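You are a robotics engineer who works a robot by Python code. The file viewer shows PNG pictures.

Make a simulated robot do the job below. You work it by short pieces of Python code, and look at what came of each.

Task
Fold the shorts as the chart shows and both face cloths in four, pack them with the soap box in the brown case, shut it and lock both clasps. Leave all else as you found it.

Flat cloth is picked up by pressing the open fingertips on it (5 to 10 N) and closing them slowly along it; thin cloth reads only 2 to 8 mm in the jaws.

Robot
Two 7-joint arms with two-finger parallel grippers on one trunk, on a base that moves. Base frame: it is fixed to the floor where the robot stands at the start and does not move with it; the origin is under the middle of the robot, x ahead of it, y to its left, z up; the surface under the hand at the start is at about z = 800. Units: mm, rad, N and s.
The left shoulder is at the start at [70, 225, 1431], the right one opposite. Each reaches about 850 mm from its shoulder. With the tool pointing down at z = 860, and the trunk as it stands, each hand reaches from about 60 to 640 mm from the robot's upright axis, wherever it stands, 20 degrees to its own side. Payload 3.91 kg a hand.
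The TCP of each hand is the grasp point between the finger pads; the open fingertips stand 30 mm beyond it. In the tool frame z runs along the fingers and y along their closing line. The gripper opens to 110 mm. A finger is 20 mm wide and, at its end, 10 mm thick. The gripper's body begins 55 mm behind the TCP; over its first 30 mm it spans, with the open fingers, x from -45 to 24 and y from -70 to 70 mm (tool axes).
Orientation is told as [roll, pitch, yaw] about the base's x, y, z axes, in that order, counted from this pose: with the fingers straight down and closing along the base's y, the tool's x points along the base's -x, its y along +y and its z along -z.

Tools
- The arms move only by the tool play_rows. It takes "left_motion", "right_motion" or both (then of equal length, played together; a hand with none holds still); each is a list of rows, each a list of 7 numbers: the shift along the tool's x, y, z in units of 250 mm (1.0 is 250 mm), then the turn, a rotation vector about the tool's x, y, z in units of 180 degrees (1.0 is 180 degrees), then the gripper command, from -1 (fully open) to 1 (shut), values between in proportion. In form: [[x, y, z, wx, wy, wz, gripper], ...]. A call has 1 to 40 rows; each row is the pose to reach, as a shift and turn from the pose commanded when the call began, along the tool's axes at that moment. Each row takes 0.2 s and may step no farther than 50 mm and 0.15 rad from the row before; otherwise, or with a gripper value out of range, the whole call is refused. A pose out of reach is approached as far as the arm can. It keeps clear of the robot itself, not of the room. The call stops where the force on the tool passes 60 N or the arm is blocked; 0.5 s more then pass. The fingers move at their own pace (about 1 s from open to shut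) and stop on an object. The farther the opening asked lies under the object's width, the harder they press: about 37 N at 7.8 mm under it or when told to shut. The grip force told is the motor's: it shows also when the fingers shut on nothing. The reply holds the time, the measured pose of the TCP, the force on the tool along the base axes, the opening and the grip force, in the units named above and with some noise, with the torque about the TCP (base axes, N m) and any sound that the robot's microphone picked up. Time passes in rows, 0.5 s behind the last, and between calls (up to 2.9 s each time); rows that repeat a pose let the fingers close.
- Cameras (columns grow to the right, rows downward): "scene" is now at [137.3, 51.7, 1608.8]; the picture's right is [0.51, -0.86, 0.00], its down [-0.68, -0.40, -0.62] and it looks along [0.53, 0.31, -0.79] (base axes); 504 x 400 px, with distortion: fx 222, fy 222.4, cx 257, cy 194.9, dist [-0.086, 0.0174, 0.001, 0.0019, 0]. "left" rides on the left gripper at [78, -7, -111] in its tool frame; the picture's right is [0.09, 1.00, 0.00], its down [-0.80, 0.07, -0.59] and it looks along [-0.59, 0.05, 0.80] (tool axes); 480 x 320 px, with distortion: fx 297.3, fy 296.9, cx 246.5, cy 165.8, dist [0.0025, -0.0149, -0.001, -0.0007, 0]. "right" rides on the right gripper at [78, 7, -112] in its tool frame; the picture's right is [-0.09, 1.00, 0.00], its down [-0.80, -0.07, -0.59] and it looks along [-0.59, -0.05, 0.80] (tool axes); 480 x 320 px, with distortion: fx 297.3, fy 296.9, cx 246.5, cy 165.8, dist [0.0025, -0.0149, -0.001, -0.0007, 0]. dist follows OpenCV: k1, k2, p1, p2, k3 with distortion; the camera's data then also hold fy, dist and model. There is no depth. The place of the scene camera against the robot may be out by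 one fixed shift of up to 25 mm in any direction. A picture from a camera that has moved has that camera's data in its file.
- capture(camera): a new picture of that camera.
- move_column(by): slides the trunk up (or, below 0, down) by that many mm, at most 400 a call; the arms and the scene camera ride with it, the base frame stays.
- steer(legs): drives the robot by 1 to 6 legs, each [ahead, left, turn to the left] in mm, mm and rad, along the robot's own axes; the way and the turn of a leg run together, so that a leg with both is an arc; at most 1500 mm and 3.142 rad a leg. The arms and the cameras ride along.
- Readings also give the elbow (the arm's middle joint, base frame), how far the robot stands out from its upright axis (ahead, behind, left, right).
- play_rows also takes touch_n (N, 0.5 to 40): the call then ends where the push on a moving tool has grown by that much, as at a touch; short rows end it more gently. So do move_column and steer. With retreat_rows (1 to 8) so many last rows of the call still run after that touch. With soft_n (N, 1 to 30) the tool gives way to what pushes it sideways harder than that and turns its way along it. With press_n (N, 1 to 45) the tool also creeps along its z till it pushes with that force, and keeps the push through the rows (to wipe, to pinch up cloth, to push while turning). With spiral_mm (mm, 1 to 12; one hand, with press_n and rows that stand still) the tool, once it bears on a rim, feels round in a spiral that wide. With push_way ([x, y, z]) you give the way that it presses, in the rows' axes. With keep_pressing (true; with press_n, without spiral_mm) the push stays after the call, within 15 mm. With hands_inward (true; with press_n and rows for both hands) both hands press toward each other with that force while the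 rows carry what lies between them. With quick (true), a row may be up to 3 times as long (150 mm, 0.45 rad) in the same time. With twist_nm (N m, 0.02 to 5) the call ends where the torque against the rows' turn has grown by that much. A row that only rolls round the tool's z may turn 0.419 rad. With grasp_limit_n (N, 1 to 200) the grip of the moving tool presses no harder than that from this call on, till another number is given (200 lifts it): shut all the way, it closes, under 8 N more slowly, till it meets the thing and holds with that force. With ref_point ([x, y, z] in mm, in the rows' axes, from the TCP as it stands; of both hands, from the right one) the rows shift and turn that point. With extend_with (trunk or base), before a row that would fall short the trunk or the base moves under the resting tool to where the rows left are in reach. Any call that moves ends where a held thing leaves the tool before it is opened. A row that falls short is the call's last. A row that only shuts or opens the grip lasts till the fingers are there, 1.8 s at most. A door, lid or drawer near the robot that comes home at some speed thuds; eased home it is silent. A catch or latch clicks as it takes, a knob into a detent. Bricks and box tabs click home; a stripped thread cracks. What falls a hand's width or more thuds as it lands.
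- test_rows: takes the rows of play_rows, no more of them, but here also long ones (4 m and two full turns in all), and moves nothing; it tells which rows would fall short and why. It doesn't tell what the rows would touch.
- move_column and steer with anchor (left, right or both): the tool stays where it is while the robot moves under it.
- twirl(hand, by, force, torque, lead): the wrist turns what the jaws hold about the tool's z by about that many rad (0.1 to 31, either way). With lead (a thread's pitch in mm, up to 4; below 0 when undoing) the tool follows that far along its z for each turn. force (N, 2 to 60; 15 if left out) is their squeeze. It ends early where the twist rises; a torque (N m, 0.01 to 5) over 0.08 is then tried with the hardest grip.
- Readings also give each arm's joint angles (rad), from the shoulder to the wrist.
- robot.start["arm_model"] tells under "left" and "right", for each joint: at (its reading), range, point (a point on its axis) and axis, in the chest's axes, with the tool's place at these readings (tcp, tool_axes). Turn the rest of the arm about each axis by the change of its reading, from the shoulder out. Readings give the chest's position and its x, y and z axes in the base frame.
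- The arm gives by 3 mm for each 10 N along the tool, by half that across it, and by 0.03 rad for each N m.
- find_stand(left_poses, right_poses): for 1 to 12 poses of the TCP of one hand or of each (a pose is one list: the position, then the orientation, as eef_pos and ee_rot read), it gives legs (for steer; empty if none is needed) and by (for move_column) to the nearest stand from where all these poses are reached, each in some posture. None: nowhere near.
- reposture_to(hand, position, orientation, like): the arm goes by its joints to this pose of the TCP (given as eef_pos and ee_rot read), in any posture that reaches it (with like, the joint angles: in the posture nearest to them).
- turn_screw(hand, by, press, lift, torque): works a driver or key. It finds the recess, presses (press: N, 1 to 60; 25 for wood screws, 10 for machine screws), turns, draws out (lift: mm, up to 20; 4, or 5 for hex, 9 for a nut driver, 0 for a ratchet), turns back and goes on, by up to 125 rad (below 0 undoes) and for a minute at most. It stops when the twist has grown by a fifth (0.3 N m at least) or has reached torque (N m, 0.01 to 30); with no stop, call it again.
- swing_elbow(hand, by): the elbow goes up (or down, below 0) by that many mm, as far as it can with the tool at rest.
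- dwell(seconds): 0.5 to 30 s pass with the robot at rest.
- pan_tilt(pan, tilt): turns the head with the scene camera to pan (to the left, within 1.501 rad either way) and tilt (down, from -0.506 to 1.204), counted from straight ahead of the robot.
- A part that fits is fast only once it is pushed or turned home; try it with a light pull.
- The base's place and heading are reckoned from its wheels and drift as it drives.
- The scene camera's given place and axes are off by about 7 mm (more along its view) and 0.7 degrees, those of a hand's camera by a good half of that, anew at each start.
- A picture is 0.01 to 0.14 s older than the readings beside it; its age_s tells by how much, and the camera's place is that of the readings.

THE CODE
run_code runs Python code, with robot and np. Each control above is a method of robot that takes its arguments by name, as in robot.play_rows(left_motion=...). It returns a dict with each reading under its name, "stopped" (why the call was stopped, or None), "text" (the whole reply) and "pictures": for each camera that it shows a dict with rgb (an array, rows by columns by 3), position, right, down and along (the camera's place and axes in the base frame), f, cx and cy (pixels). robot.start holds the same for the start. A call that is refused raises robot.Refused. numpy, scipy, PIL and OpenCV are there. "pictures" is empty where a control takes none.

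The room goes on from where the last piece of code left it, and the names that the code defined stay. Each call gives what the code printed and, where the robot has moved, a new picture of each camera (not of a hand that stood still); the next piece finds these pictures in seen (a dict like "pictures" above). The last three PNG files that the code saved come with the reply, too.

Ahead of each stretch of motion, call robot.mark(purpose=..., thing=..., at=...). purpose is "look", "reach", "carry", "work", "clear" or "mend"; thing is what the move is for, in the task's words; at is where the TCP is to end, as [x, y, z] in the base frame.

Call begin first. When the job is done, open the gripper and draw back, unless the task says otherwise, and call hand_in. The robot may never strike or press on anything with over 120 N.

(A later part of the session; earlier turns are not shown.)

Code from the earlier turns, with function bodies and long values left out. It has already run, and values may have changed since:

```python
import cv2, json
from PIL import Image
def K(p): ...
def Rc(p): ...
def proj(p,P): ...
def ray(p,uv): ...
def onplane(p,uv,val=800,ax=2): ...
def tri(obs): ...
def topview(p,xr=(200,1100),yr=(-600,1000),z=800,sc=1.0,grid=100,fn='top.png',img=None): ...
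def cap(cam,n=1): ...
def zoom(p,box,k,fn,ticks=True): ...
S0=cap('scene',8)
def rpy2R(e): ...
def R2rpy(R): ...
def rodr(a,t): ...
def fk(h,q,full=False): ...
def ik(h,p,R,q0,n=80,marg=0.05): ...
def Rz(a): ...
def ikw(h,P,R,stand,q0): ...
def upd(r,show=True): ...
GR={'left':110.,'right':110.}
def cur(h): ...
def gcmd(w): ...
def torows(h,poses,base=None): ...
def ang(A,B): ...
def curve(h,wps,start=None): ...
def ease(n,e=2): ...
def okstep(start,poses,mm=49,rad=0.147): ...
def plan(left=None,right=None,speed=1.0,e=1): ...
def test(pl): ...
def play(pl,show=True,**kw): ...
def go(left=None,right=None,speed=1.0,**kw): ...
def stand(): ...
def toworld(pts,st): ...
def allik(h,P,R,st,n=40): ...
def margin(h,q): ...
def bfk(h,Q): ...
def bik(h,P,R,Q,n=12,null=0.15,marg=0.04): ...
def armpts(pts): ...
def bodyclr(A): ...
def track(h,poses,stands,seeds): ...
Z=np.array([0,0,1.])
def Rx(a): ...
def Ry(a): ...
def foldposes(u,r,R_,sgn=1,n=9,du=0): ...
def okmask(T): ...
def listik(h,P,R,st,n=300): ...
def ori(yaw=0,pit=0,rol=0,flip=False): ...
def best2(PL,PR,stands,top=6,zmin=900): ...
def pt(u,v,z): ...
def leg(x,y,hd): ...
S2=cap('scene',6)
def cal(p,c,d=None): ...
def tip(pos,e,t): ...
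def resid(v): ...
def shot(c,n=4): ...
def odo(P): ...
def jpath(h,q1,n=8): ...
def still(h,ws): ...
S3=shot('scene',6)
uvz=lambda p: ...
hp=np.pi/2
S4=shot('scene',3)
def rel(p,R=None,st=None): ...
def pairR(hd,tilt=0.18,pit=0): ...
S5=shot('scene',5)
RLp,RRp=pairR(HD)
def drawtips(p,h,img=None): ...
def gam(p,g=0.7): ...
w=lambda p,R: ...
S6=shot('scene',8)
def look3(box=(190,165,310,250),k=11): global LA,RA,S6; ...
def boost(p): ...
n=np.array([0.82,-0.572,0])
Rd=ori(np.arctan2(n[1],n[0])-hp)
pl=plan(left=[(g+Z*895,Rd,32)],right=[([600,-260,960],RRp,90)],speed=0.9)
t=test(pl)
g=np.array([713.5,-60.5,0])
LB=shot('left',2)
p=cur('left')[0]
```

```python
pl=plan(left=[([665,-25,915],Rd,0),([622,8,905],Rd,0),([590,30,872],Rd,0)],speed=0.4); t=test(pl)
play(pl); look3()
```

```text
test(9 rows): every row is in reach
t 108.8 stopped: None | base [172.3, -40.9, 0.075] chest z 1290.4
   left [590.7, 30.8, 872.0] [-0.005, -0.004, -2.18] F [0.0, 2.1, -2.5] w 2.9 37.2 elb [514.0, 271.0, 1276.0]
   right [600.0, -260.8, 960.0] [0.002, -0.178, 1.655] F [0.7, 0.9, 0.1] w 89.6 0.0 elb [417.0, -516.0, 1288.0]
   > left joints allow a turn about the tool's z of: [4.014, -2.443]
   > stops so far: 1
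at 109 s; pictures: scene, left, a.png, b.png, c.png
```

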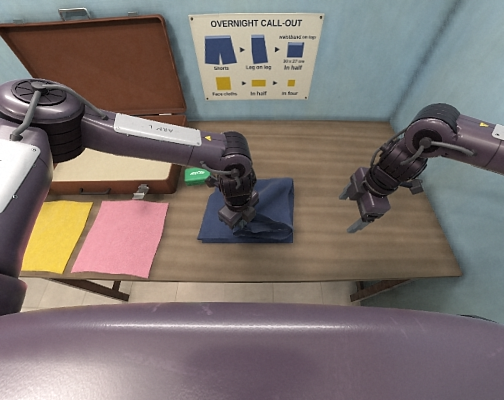

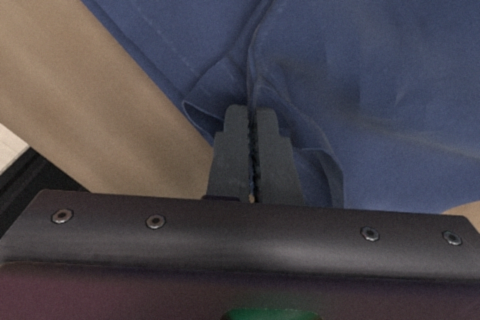

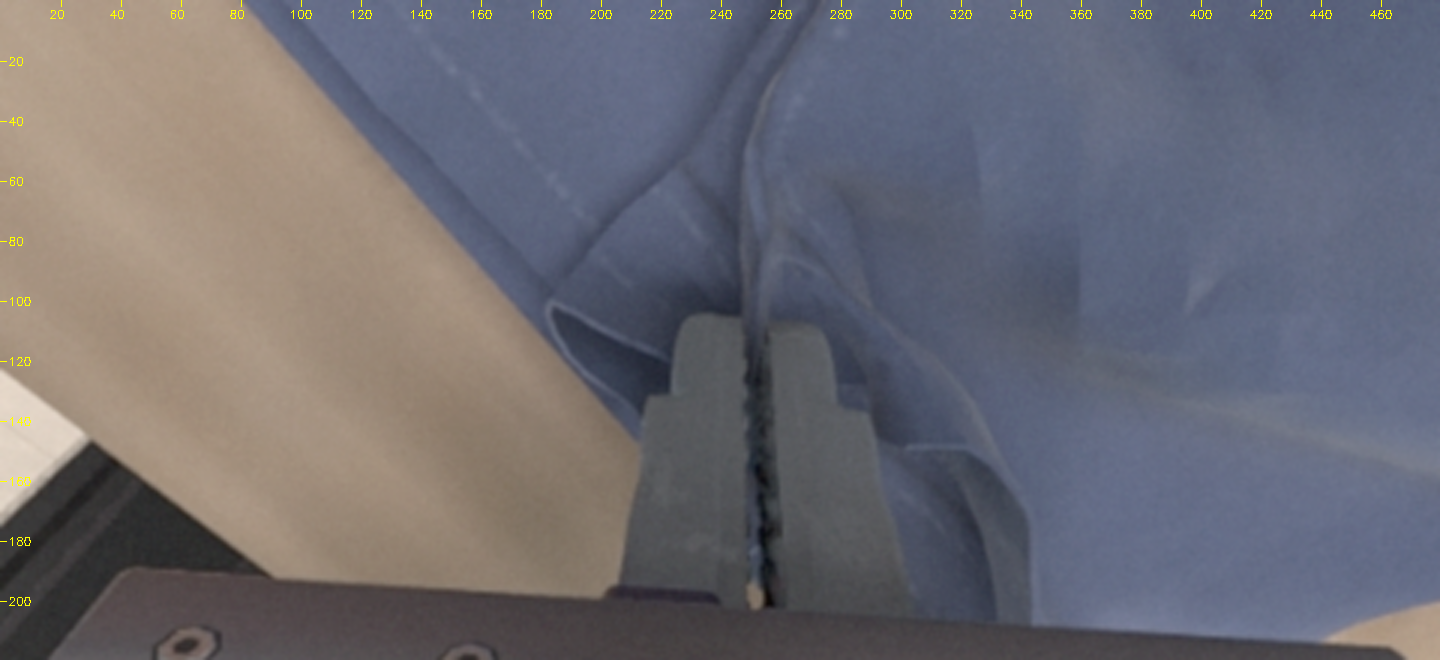

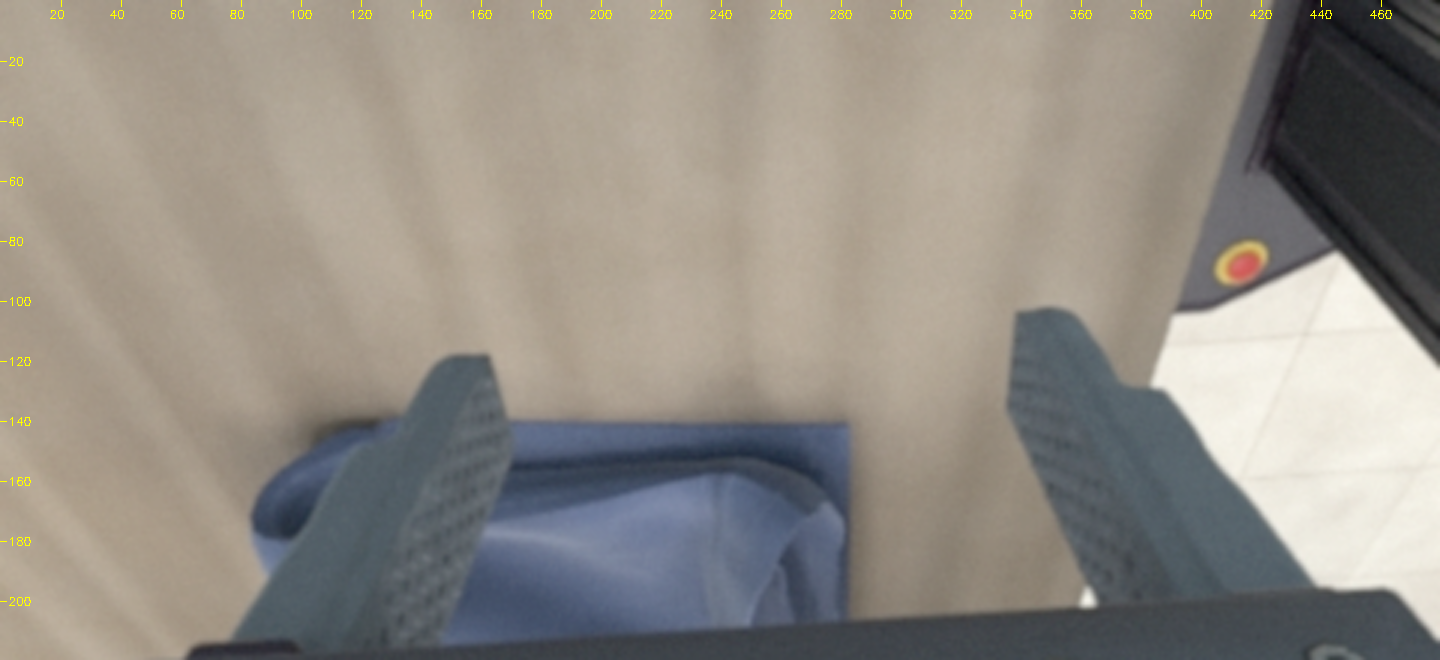

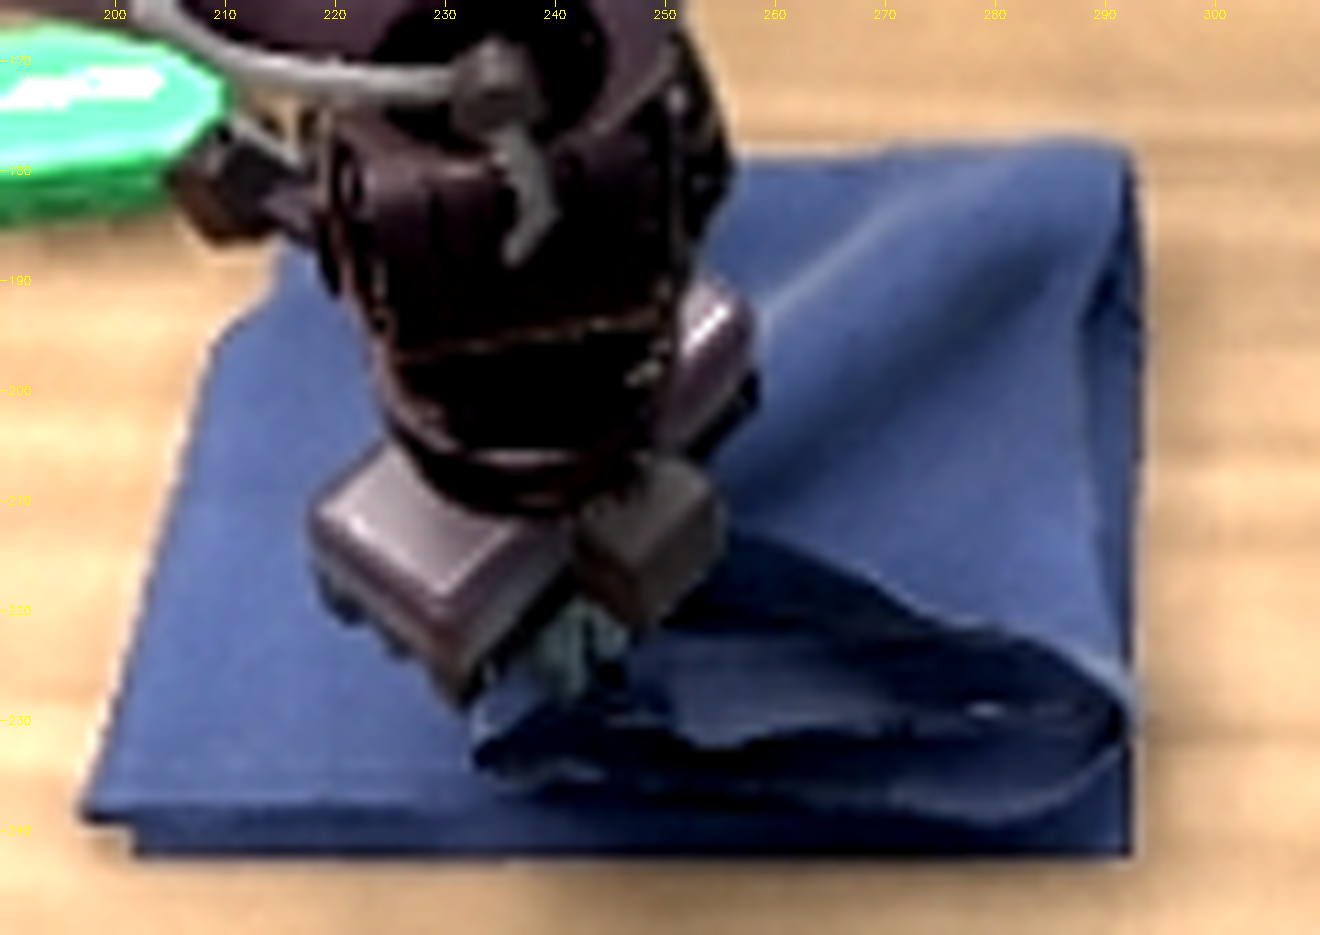

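```python
p=np.array([589.,22,868])
pl={'left':[(p,Rd,0),(p,Rd,60)]}
play(pl,show=False)
go(left=[(p+[4,0,30],Rd,60),([650,40,935],ori(-1.2),90)],speed=0.8)
look3()
```

```text
t 112.5 stopped: None | base [172.3, -40.9, 0.075] chest z 1291.8
   left [649.9, 40.3, 934.8] [0.002, 0.002, -1.201] F [0.9, 1.5, -1.5] w 90.6 0.2 elb [513.0, 276.0, 1297.0]
   right [599.8, -260.8, 960.0] [0.002, -0.178, 1.656] F [-0.2, 0.0, 0.8] w 89.6 0.2 elb [417.0, -516.0, 1289.0]
   > left joints allow a turn about the tool's z of: [4.887, -1.571]
   > stops so far: 1
at 113 s; pictures: scene, left, a.png, b.png, c.png
```

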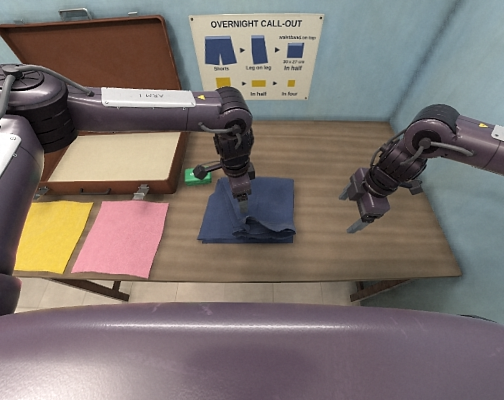

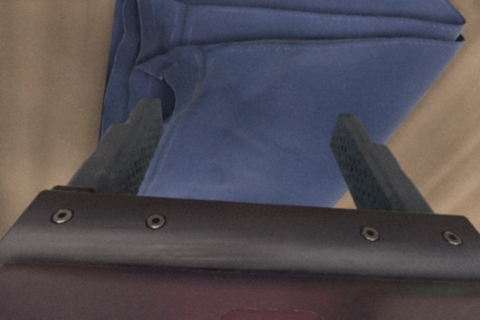

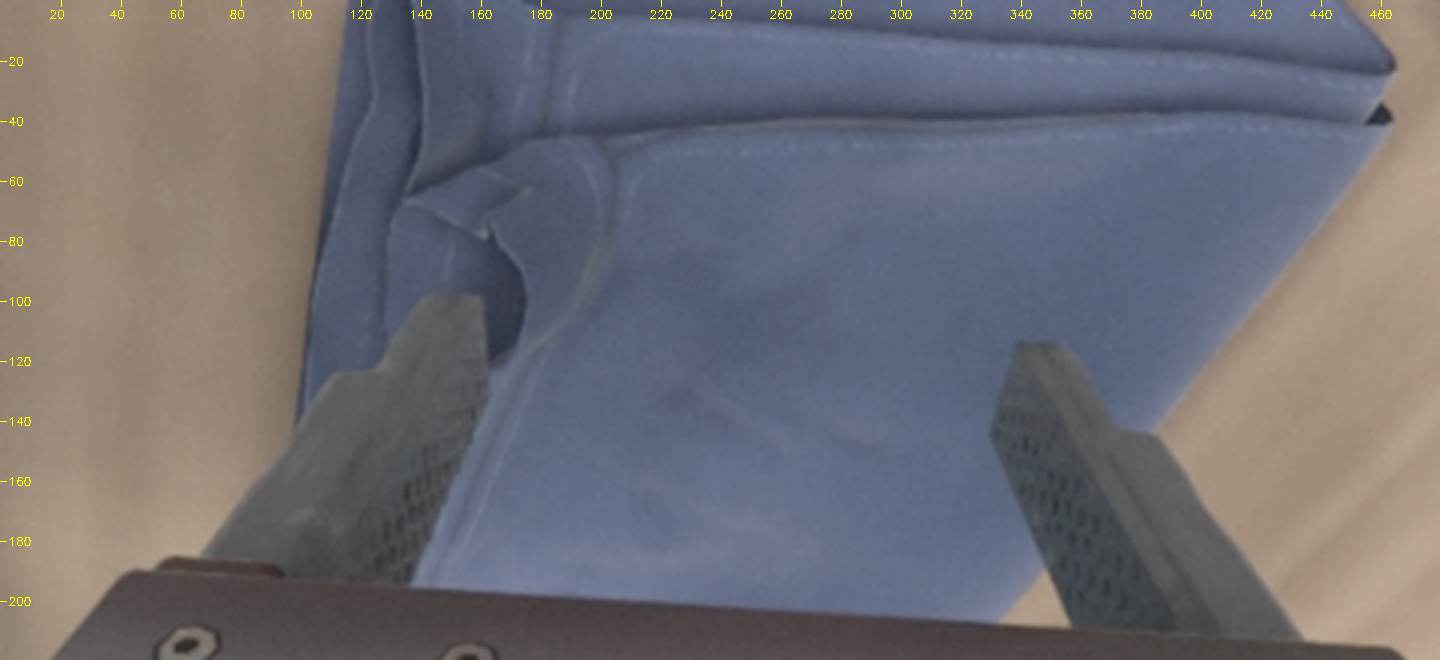

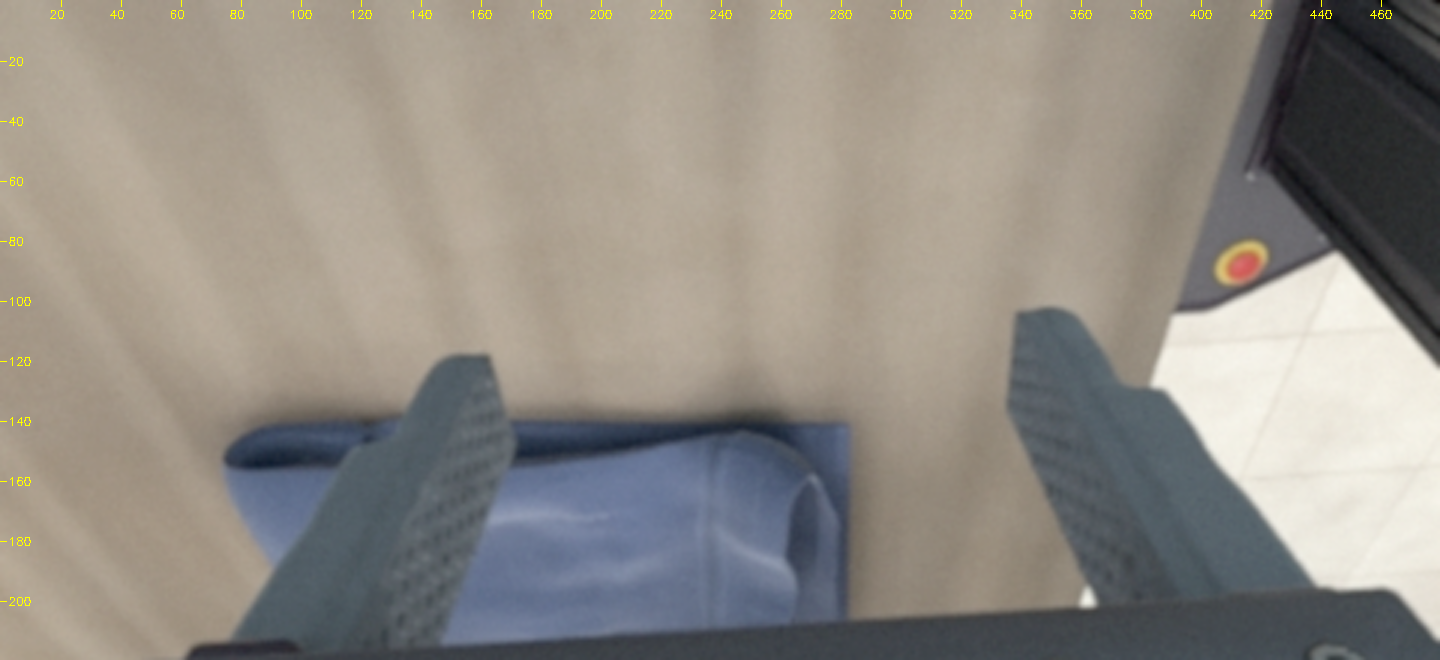

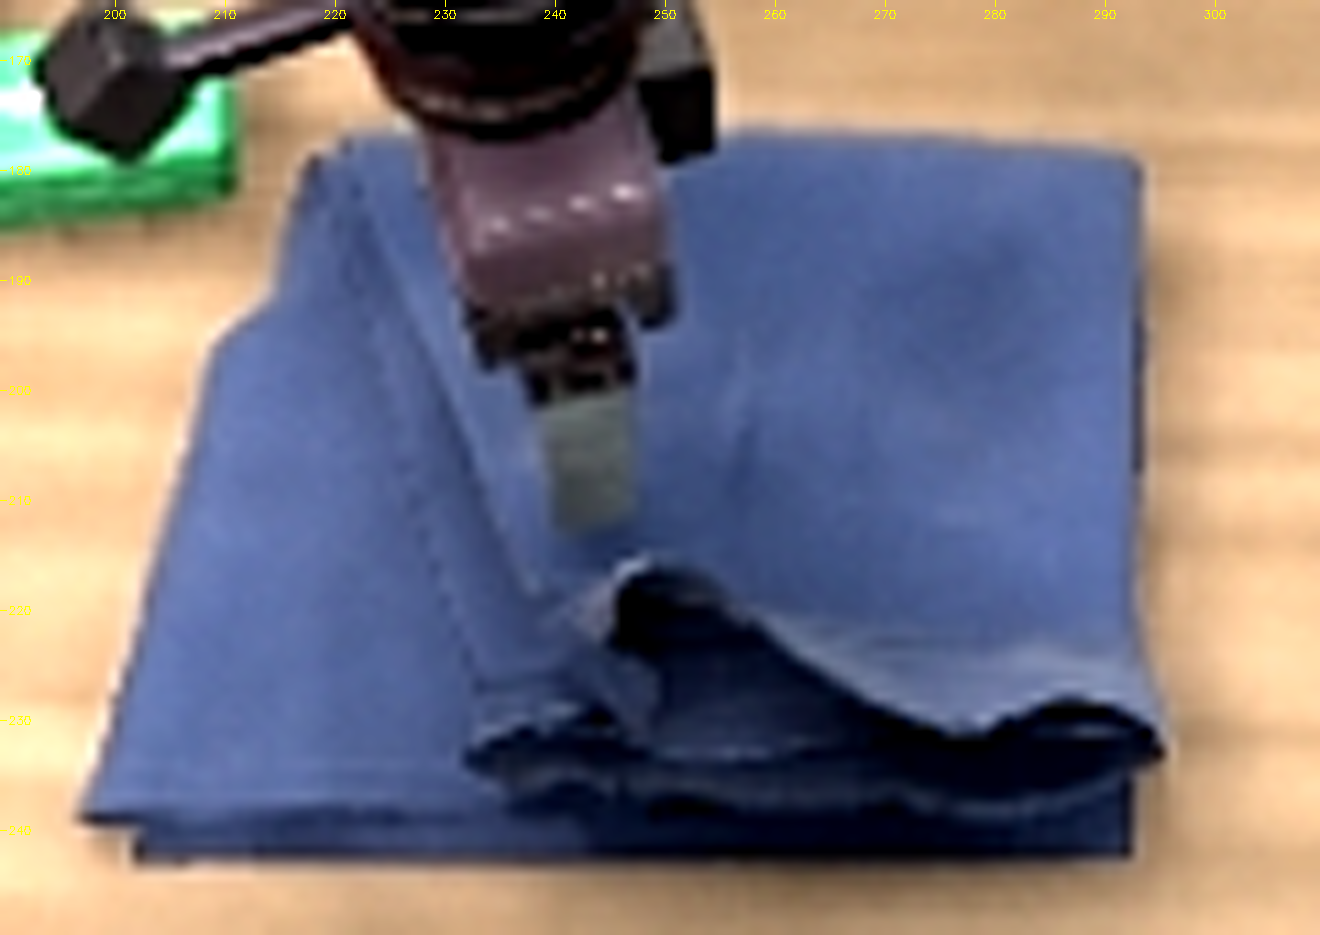

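```python
Rs_=ori(-0.6)
robot.mark(purpose="mend",thing="curled corner of the waistband",at=[560,36,850])
pl=plan(left=[([655,-14,885],Rs_,22),([645,-10,853],Rs_,22)],speed=0.8); play(pl,show=False)
pl=plan(left=[([600,14,850],Rs_,22),([556,38,849],Rs_,22)],speed=0.3); play(pl,show=False)
go(left=[([548,44,880],Rs_,22),([560,170,960],RLp,60)],speed=0.9)
look3()
```

```text
t 118.9 stopped: None | base [172.3, -40.9, 0.076] chest z 1291.2
   left [560.0, 170.5, 958.9] [-0.004, -0.185, -1.487] F [0.6, 1.3, -0.9] w 59.8 0.2 elb [390.0, 440.0, 1300.0]
   right [599.9, -260.1, 960.2] [0.002, -0.178, 1.655] F [-1.2, 0.6, -0.9] w 89.6 0.0 elb [417.0, -516.0, 1289.0]
   > left joints allow a turn about the tool's z of: [4.189, -1.92]
   > stops so far: 1
at 119 s; pictures: scene, left, a.png, b.png, c.png
```

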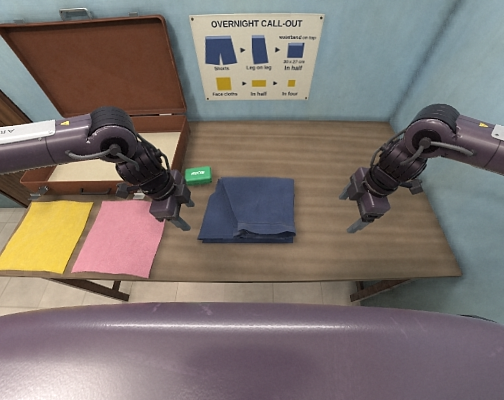

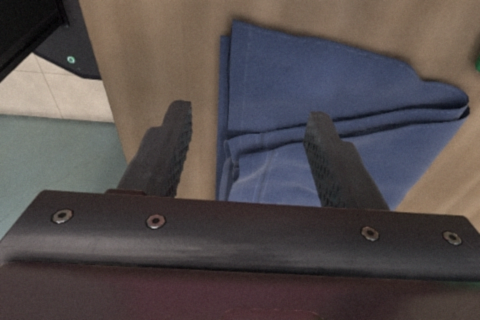

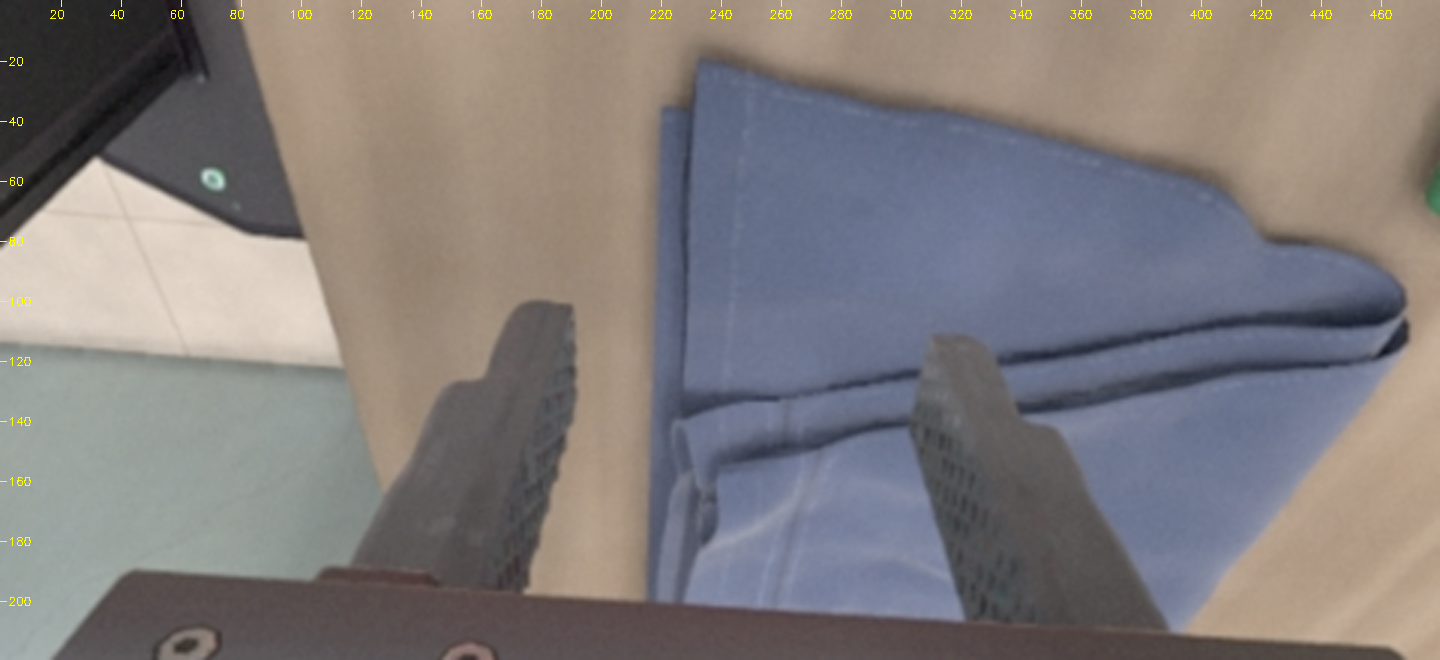

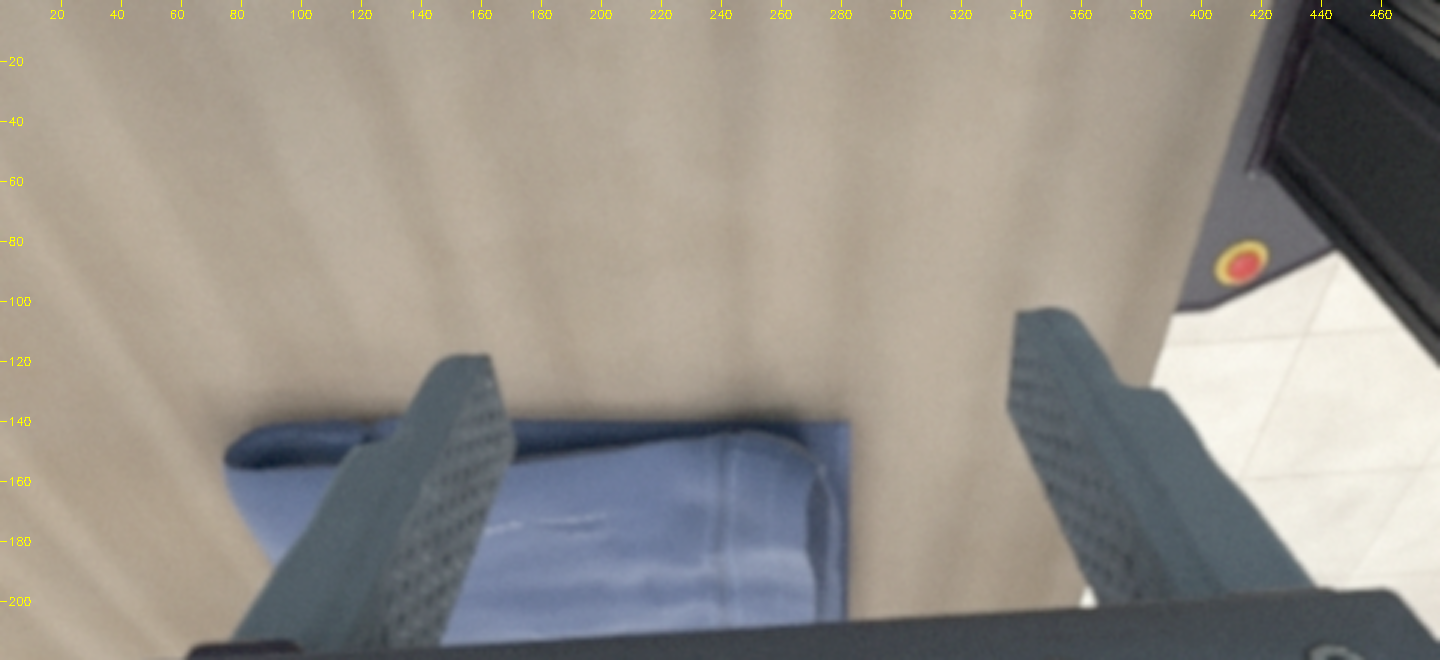

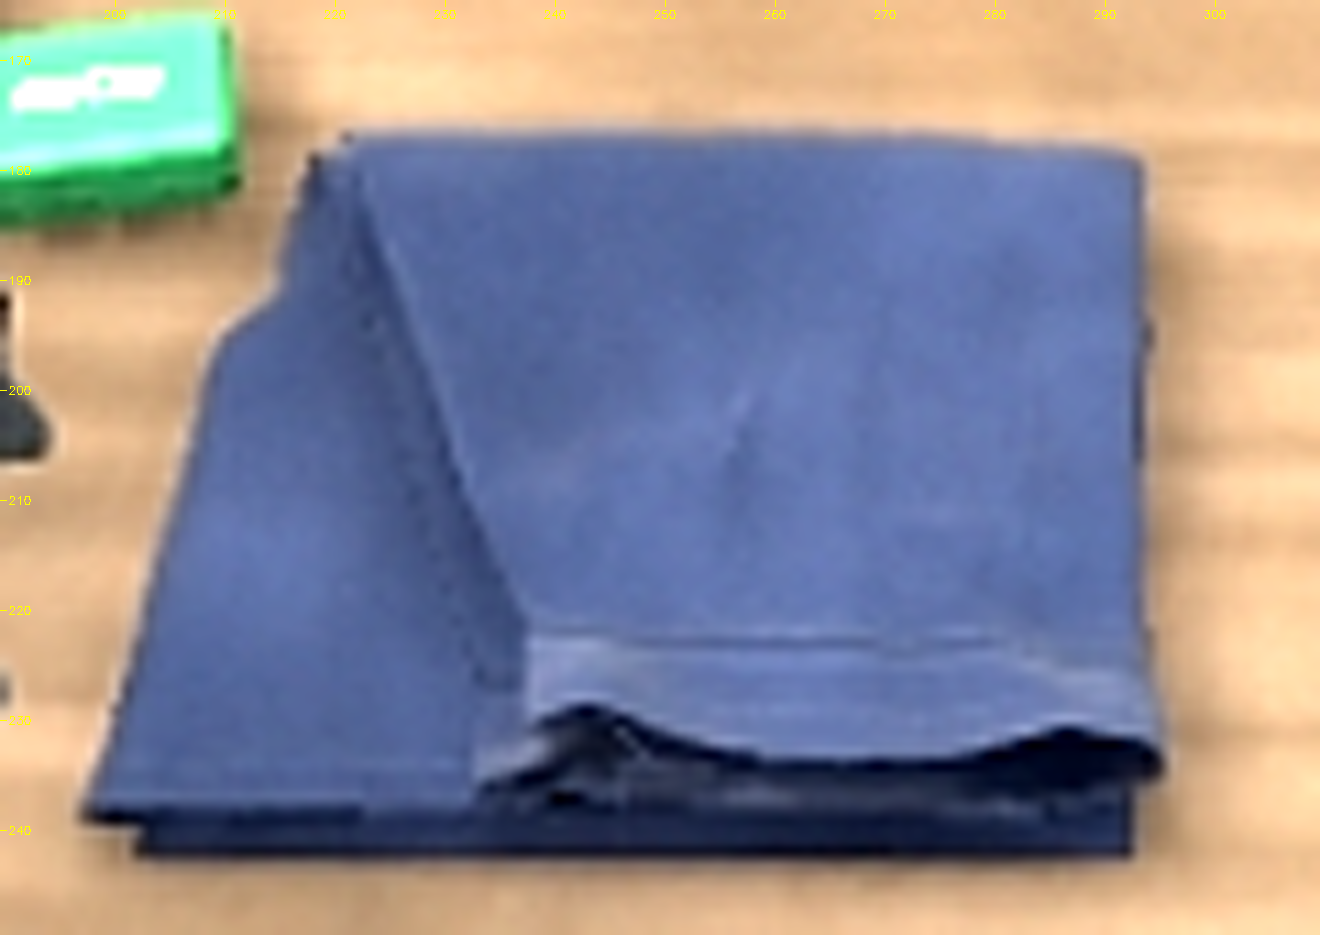

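```python
print(onplane(S6,[(197.3,238.3),(202,242.5),(292.5,242.5)],804),onplane(S6,[(221,177),(293,179),(295,234),(237.5,231)],826))
# chart plane from two views
A=tri([(cal(S2,'scene'),(224,67.7)),(S5,(317.5,55.5))]); print(A)
def wallview(p,x0=1134,y0=-30,sc=3,yr=(-230,-40),zr=(940,1110),dy=0,dz=0):
    ys=np.arange(yr[1],yr[0],-1/sc); zs=np.arange(zr[1],zr[0],-1/sc); Y,Zz=np.meshgrid(ys,zs)
    X=x0-0.085*(Y-y0)
    uv=proj(p,np.stack([X,Y+dy,Zz+dz],-1)).astype(np.float32)
    return cv2.remap(p['rgb'],uv[...,0],uv[...,1],cv2.INTER_LANCZOS4)
views=[cal(S2,'scene'),S3,S4,S5,S6,cal(S0,'scene')]
ims=[wallview(p,yr=(-260,20),zr=(900,1130),sc=2) for p in views]
Image.fromarray(np.vstack([np.hstack(ims[:3]),np.hstack(ims[3:])])).save('a.png')
```

```text
[[ 551.5  170.3  804. ]
 [ 539.1  152.7  804. ]
 [ 559.2 -126.2  804. ]] [[ 776.6  127.3  826. ]
 [ 784.4 -127.7  826. ]
 [ 578.4 -131.2  826. ]
 [ 576.2   44.   826. ]]
(array([1157.7, -169.1, 1193.9]), [[0.1, 0.4], [-0.0, -0.3]])
at 119 s; pictures: a.png
```

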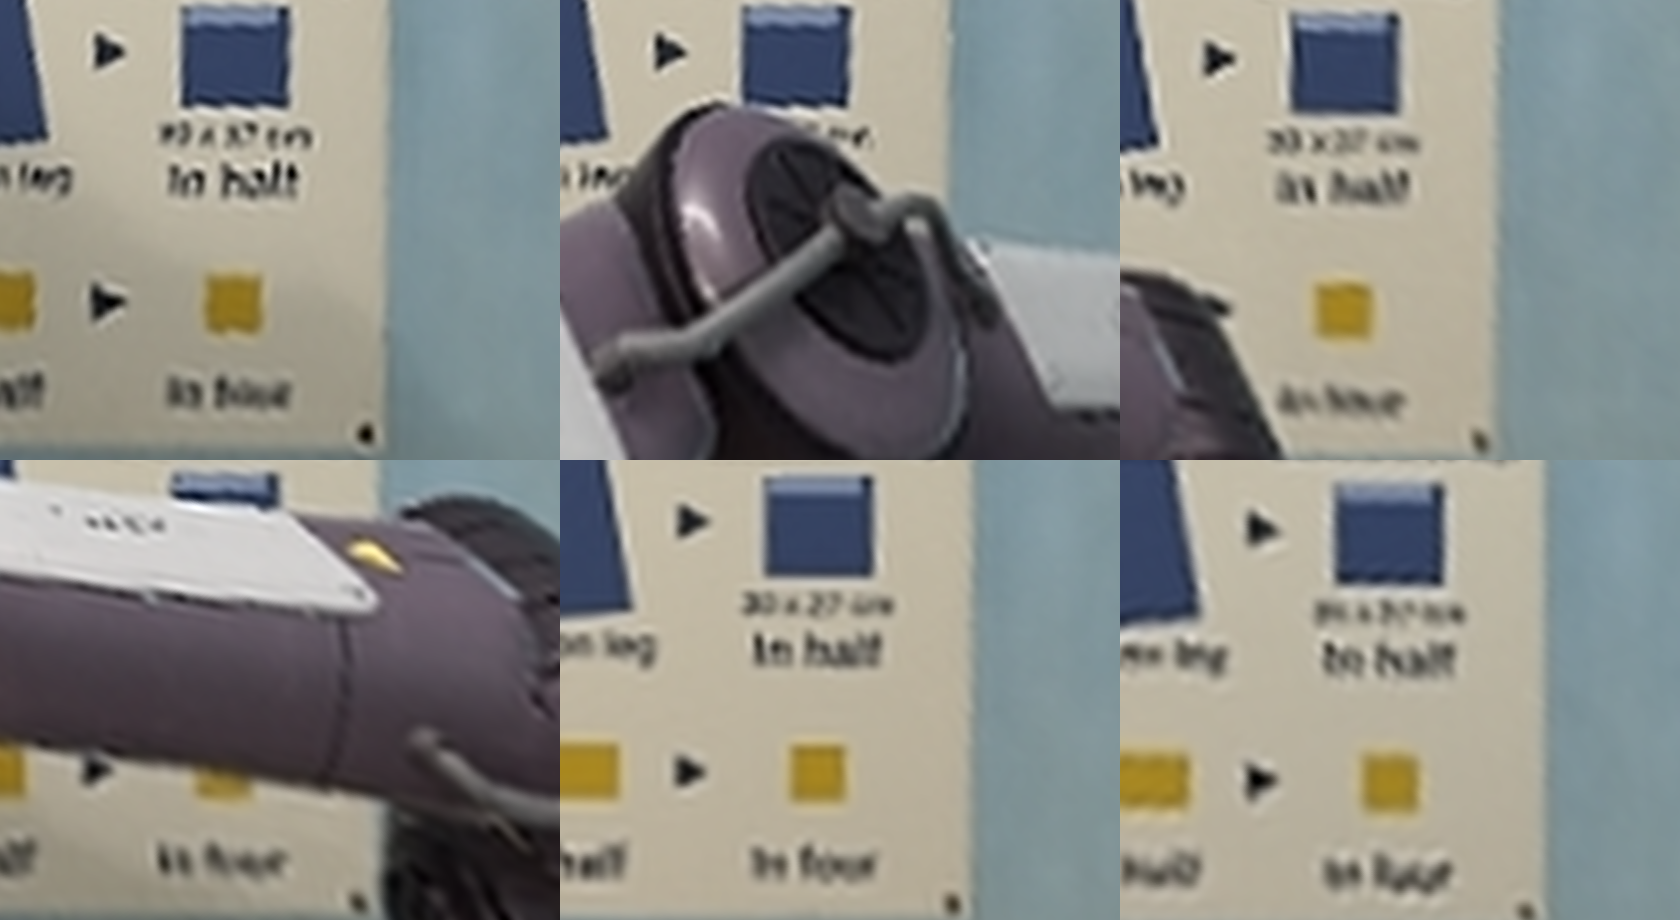

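```python
SA=S6
topview(SA,fn='a.png',sc=1.7,yr=(150,900),xr=(350,1100),z=803,grid=50)
robot.mark(purpose="reach",thing="face cloths",at=[540,480,900])
r=upd(robot.steer(legs=[leg(135,515,0.075)]))
SB=shot('scene',6)
topview(SB,fn='b.png',sc=1.7,yr=(150,900),xr=(350,1100),z=803,grid=50)
zoom(SB,(130,0,390,290),4,'c.png')
```

```text
t 122.5 stopped: None | base [138.6, 518.8, 0.076] chest z 1291.2
   left [526.8, 728.9, 959.5] [-0.003, -0.185, -1.492] F [0.6, 1.9, 0.3] w 59.8 0.0 elb [357.0, 1001.0, 1300.0]
   right [564.6, 298.4, 959.8] [0.002, -0.178, 1.651] F [-0.9, 1.3, 0.7] w 89.6 0.0 elb [380.0, 44.0, 1289.0]
   > stops so far: 1
at 122 s; pictures: scene, right, left, a.png, b.png, c.png
```

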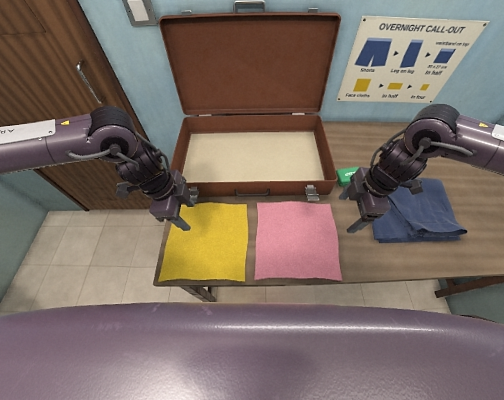

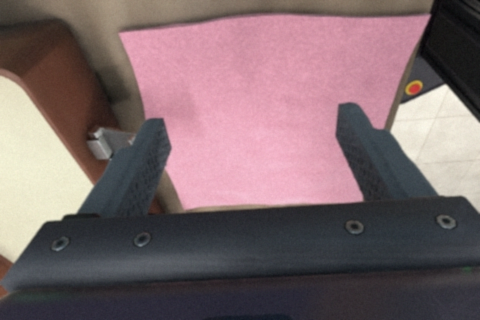

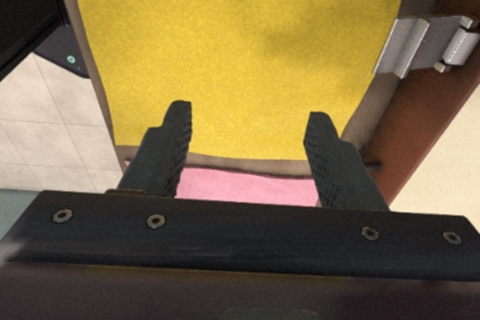

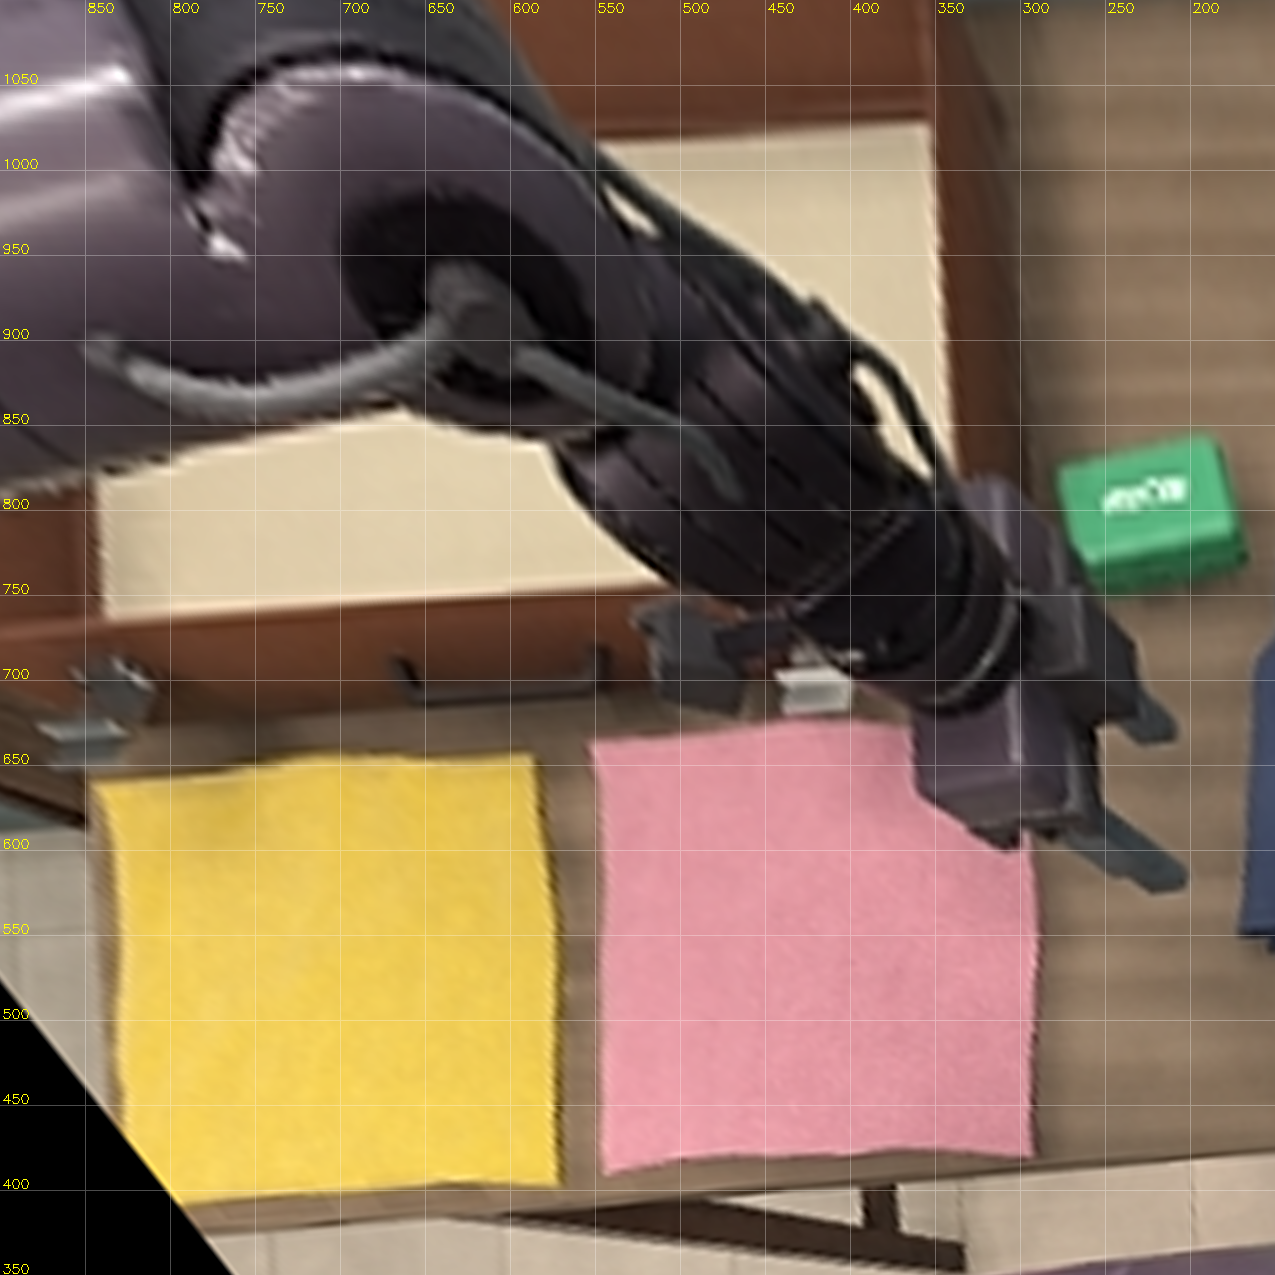

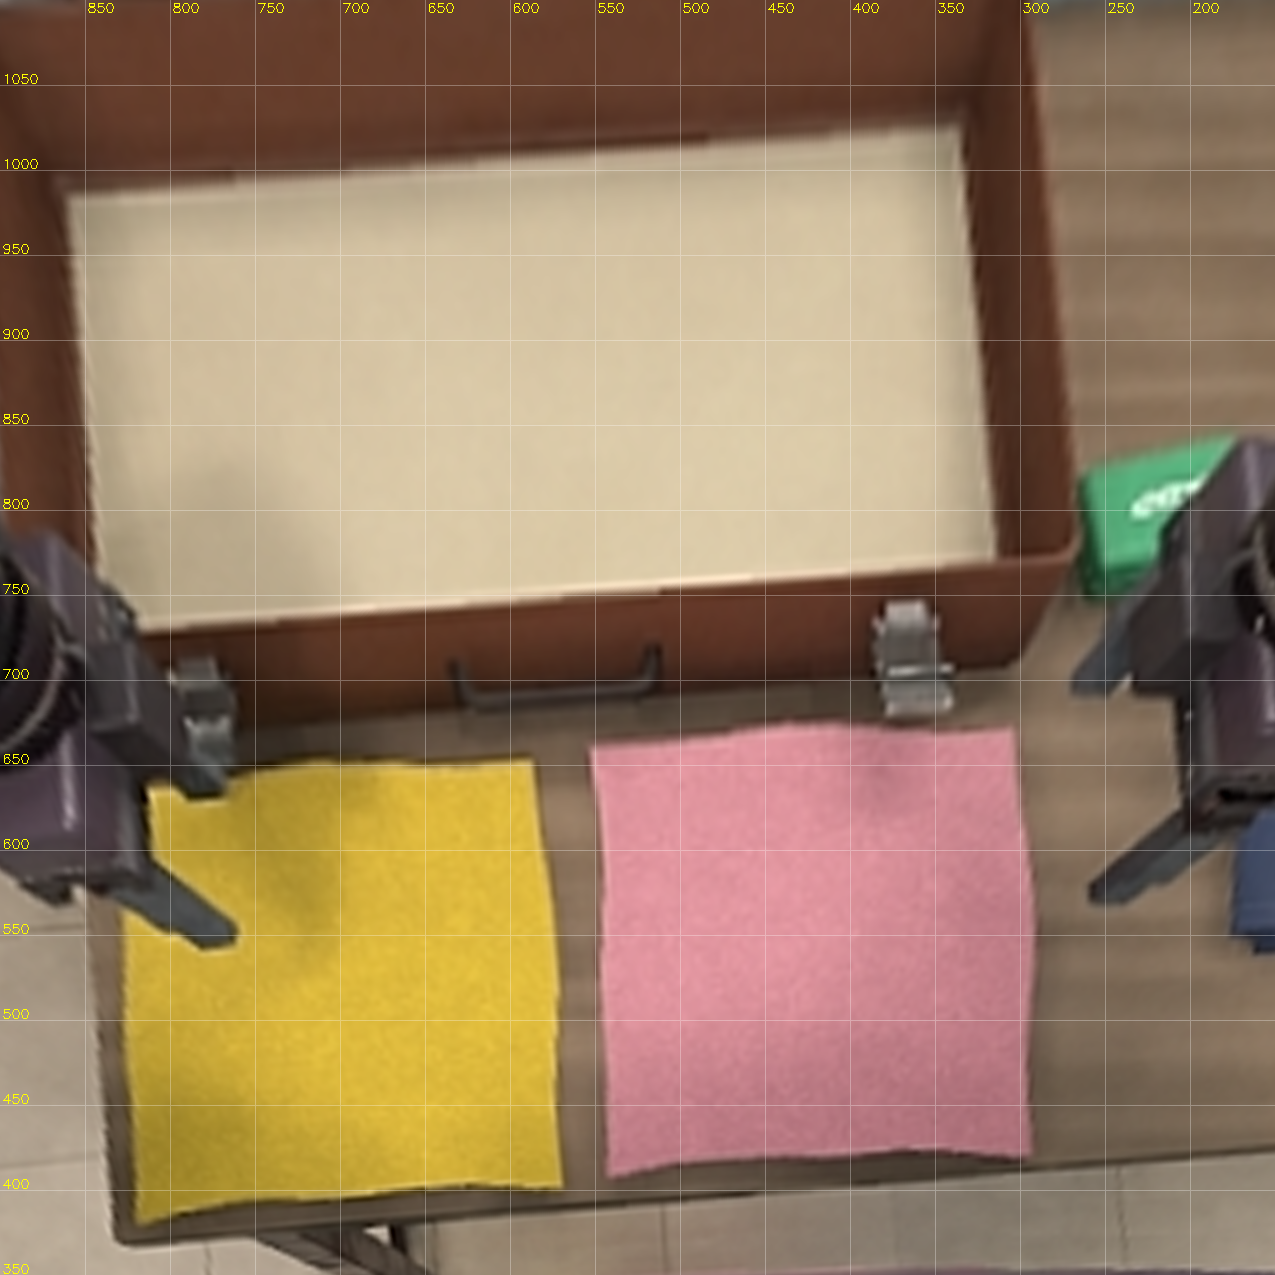

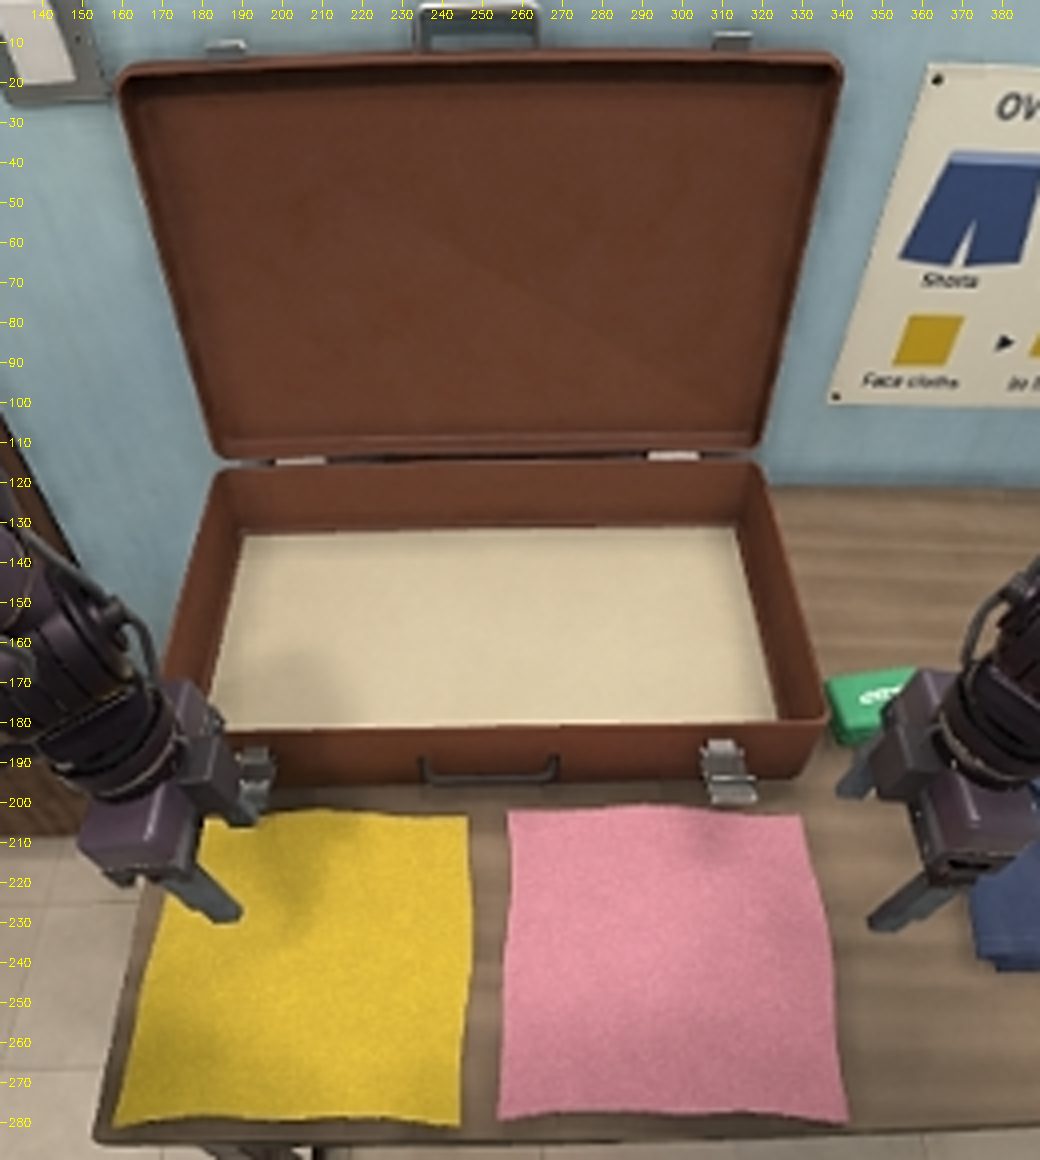

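```python
LC=shot('left',6); RC=shot('right',6)
zoom(gam(LC),(350,0,480,110),9,'a.png'); zoom(gam(RC),(0,10,180,210),5,'b.png')
zoom(SB,(290,170,345,210),18,'c.png')
for P in ([[256.5,202.5],[329.5,203.3],[341.3,279.7],[254,278.7]],[[246.3,203.5],[244.3,280.3],[158,280.7]]): print(onplane(SB,P,803).tolist())
print('rim',tri([(SB,(183.5,117)),(cal(S0,'scene'),(211.5,116))]),tri([(SB,(319.5,115.5)),(cal(S0,'scene'),(301.5,139))]),tri([(SB,(335.5,179.5)),(cal(S0,'scene'),(277.5,183))]))
print('floor',tri([(SB,(190.3,133)),(cal(S0,'scene'),(215,127.5))]),tri([(SB,(313.3,131.5)),(cal(S0,'scene'),(294,152))]))
print('lid top',tri([(SB,(160,17)),(cal(S0,'scene'),(208,51.5))]),tri([(SB,(339,14.5)),(cal(S0,'scene'),(317,69.5))]))
print('handle',tri([(SB,(235,1.5)),(cal(S0,'scene'),(250.5,49.7))]),tri([(SB,(263,1.2)),(cal(S0,'scene'),(268,52.5))]))
```

```text
[[659.8, 553.0, 803.0], [671.9, 304.2, 803.0], [421.1, 294.7, 803.0], [409.7, 542.8, 803.0]]
[[653.7, 587.4, 803.0], [403.4, 569.9, 803.0], [381.6, 819.1, 803.0]]
rim (array([1038.9,  895.7,  843.5]), [[0.1, 0.7], [0.1, -0.5]]) (array([1063. ,  317.4,  864. ]), [[0.1, -1.1], [-0.3, 0.8]]) (array([735.1, 291.7, 858.9]), [[0.1, -0.7], [-0.2, 0.5]])
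floor (array([1044. ,  890.6,  753. ]), [[-0.0, -0.2], [-0.1, 0.1]]) (array([1026.3,  334.2,  801.3]), [[-0.0, 0.2], [0.0, -0.1]])
lid top (array([1084.3,  885.2, 1201.4]), [[0.9, 1.9], [-0.3, -1.2]]) (array([1124.8,  320.6, 1202. ]), [[0.0, 0.3], [0.0, -0.2]])
handle (array([1109.3,  645.1, 1233.7]), [[0.2, 0.9], [-0.1, -0.6]]) (array([1123.5,  560.4, 1230.8]), [[0.2, 0.9], [-0.1, -0.6]])
at 122 s; pictures: a.png, b.png, c.png
```

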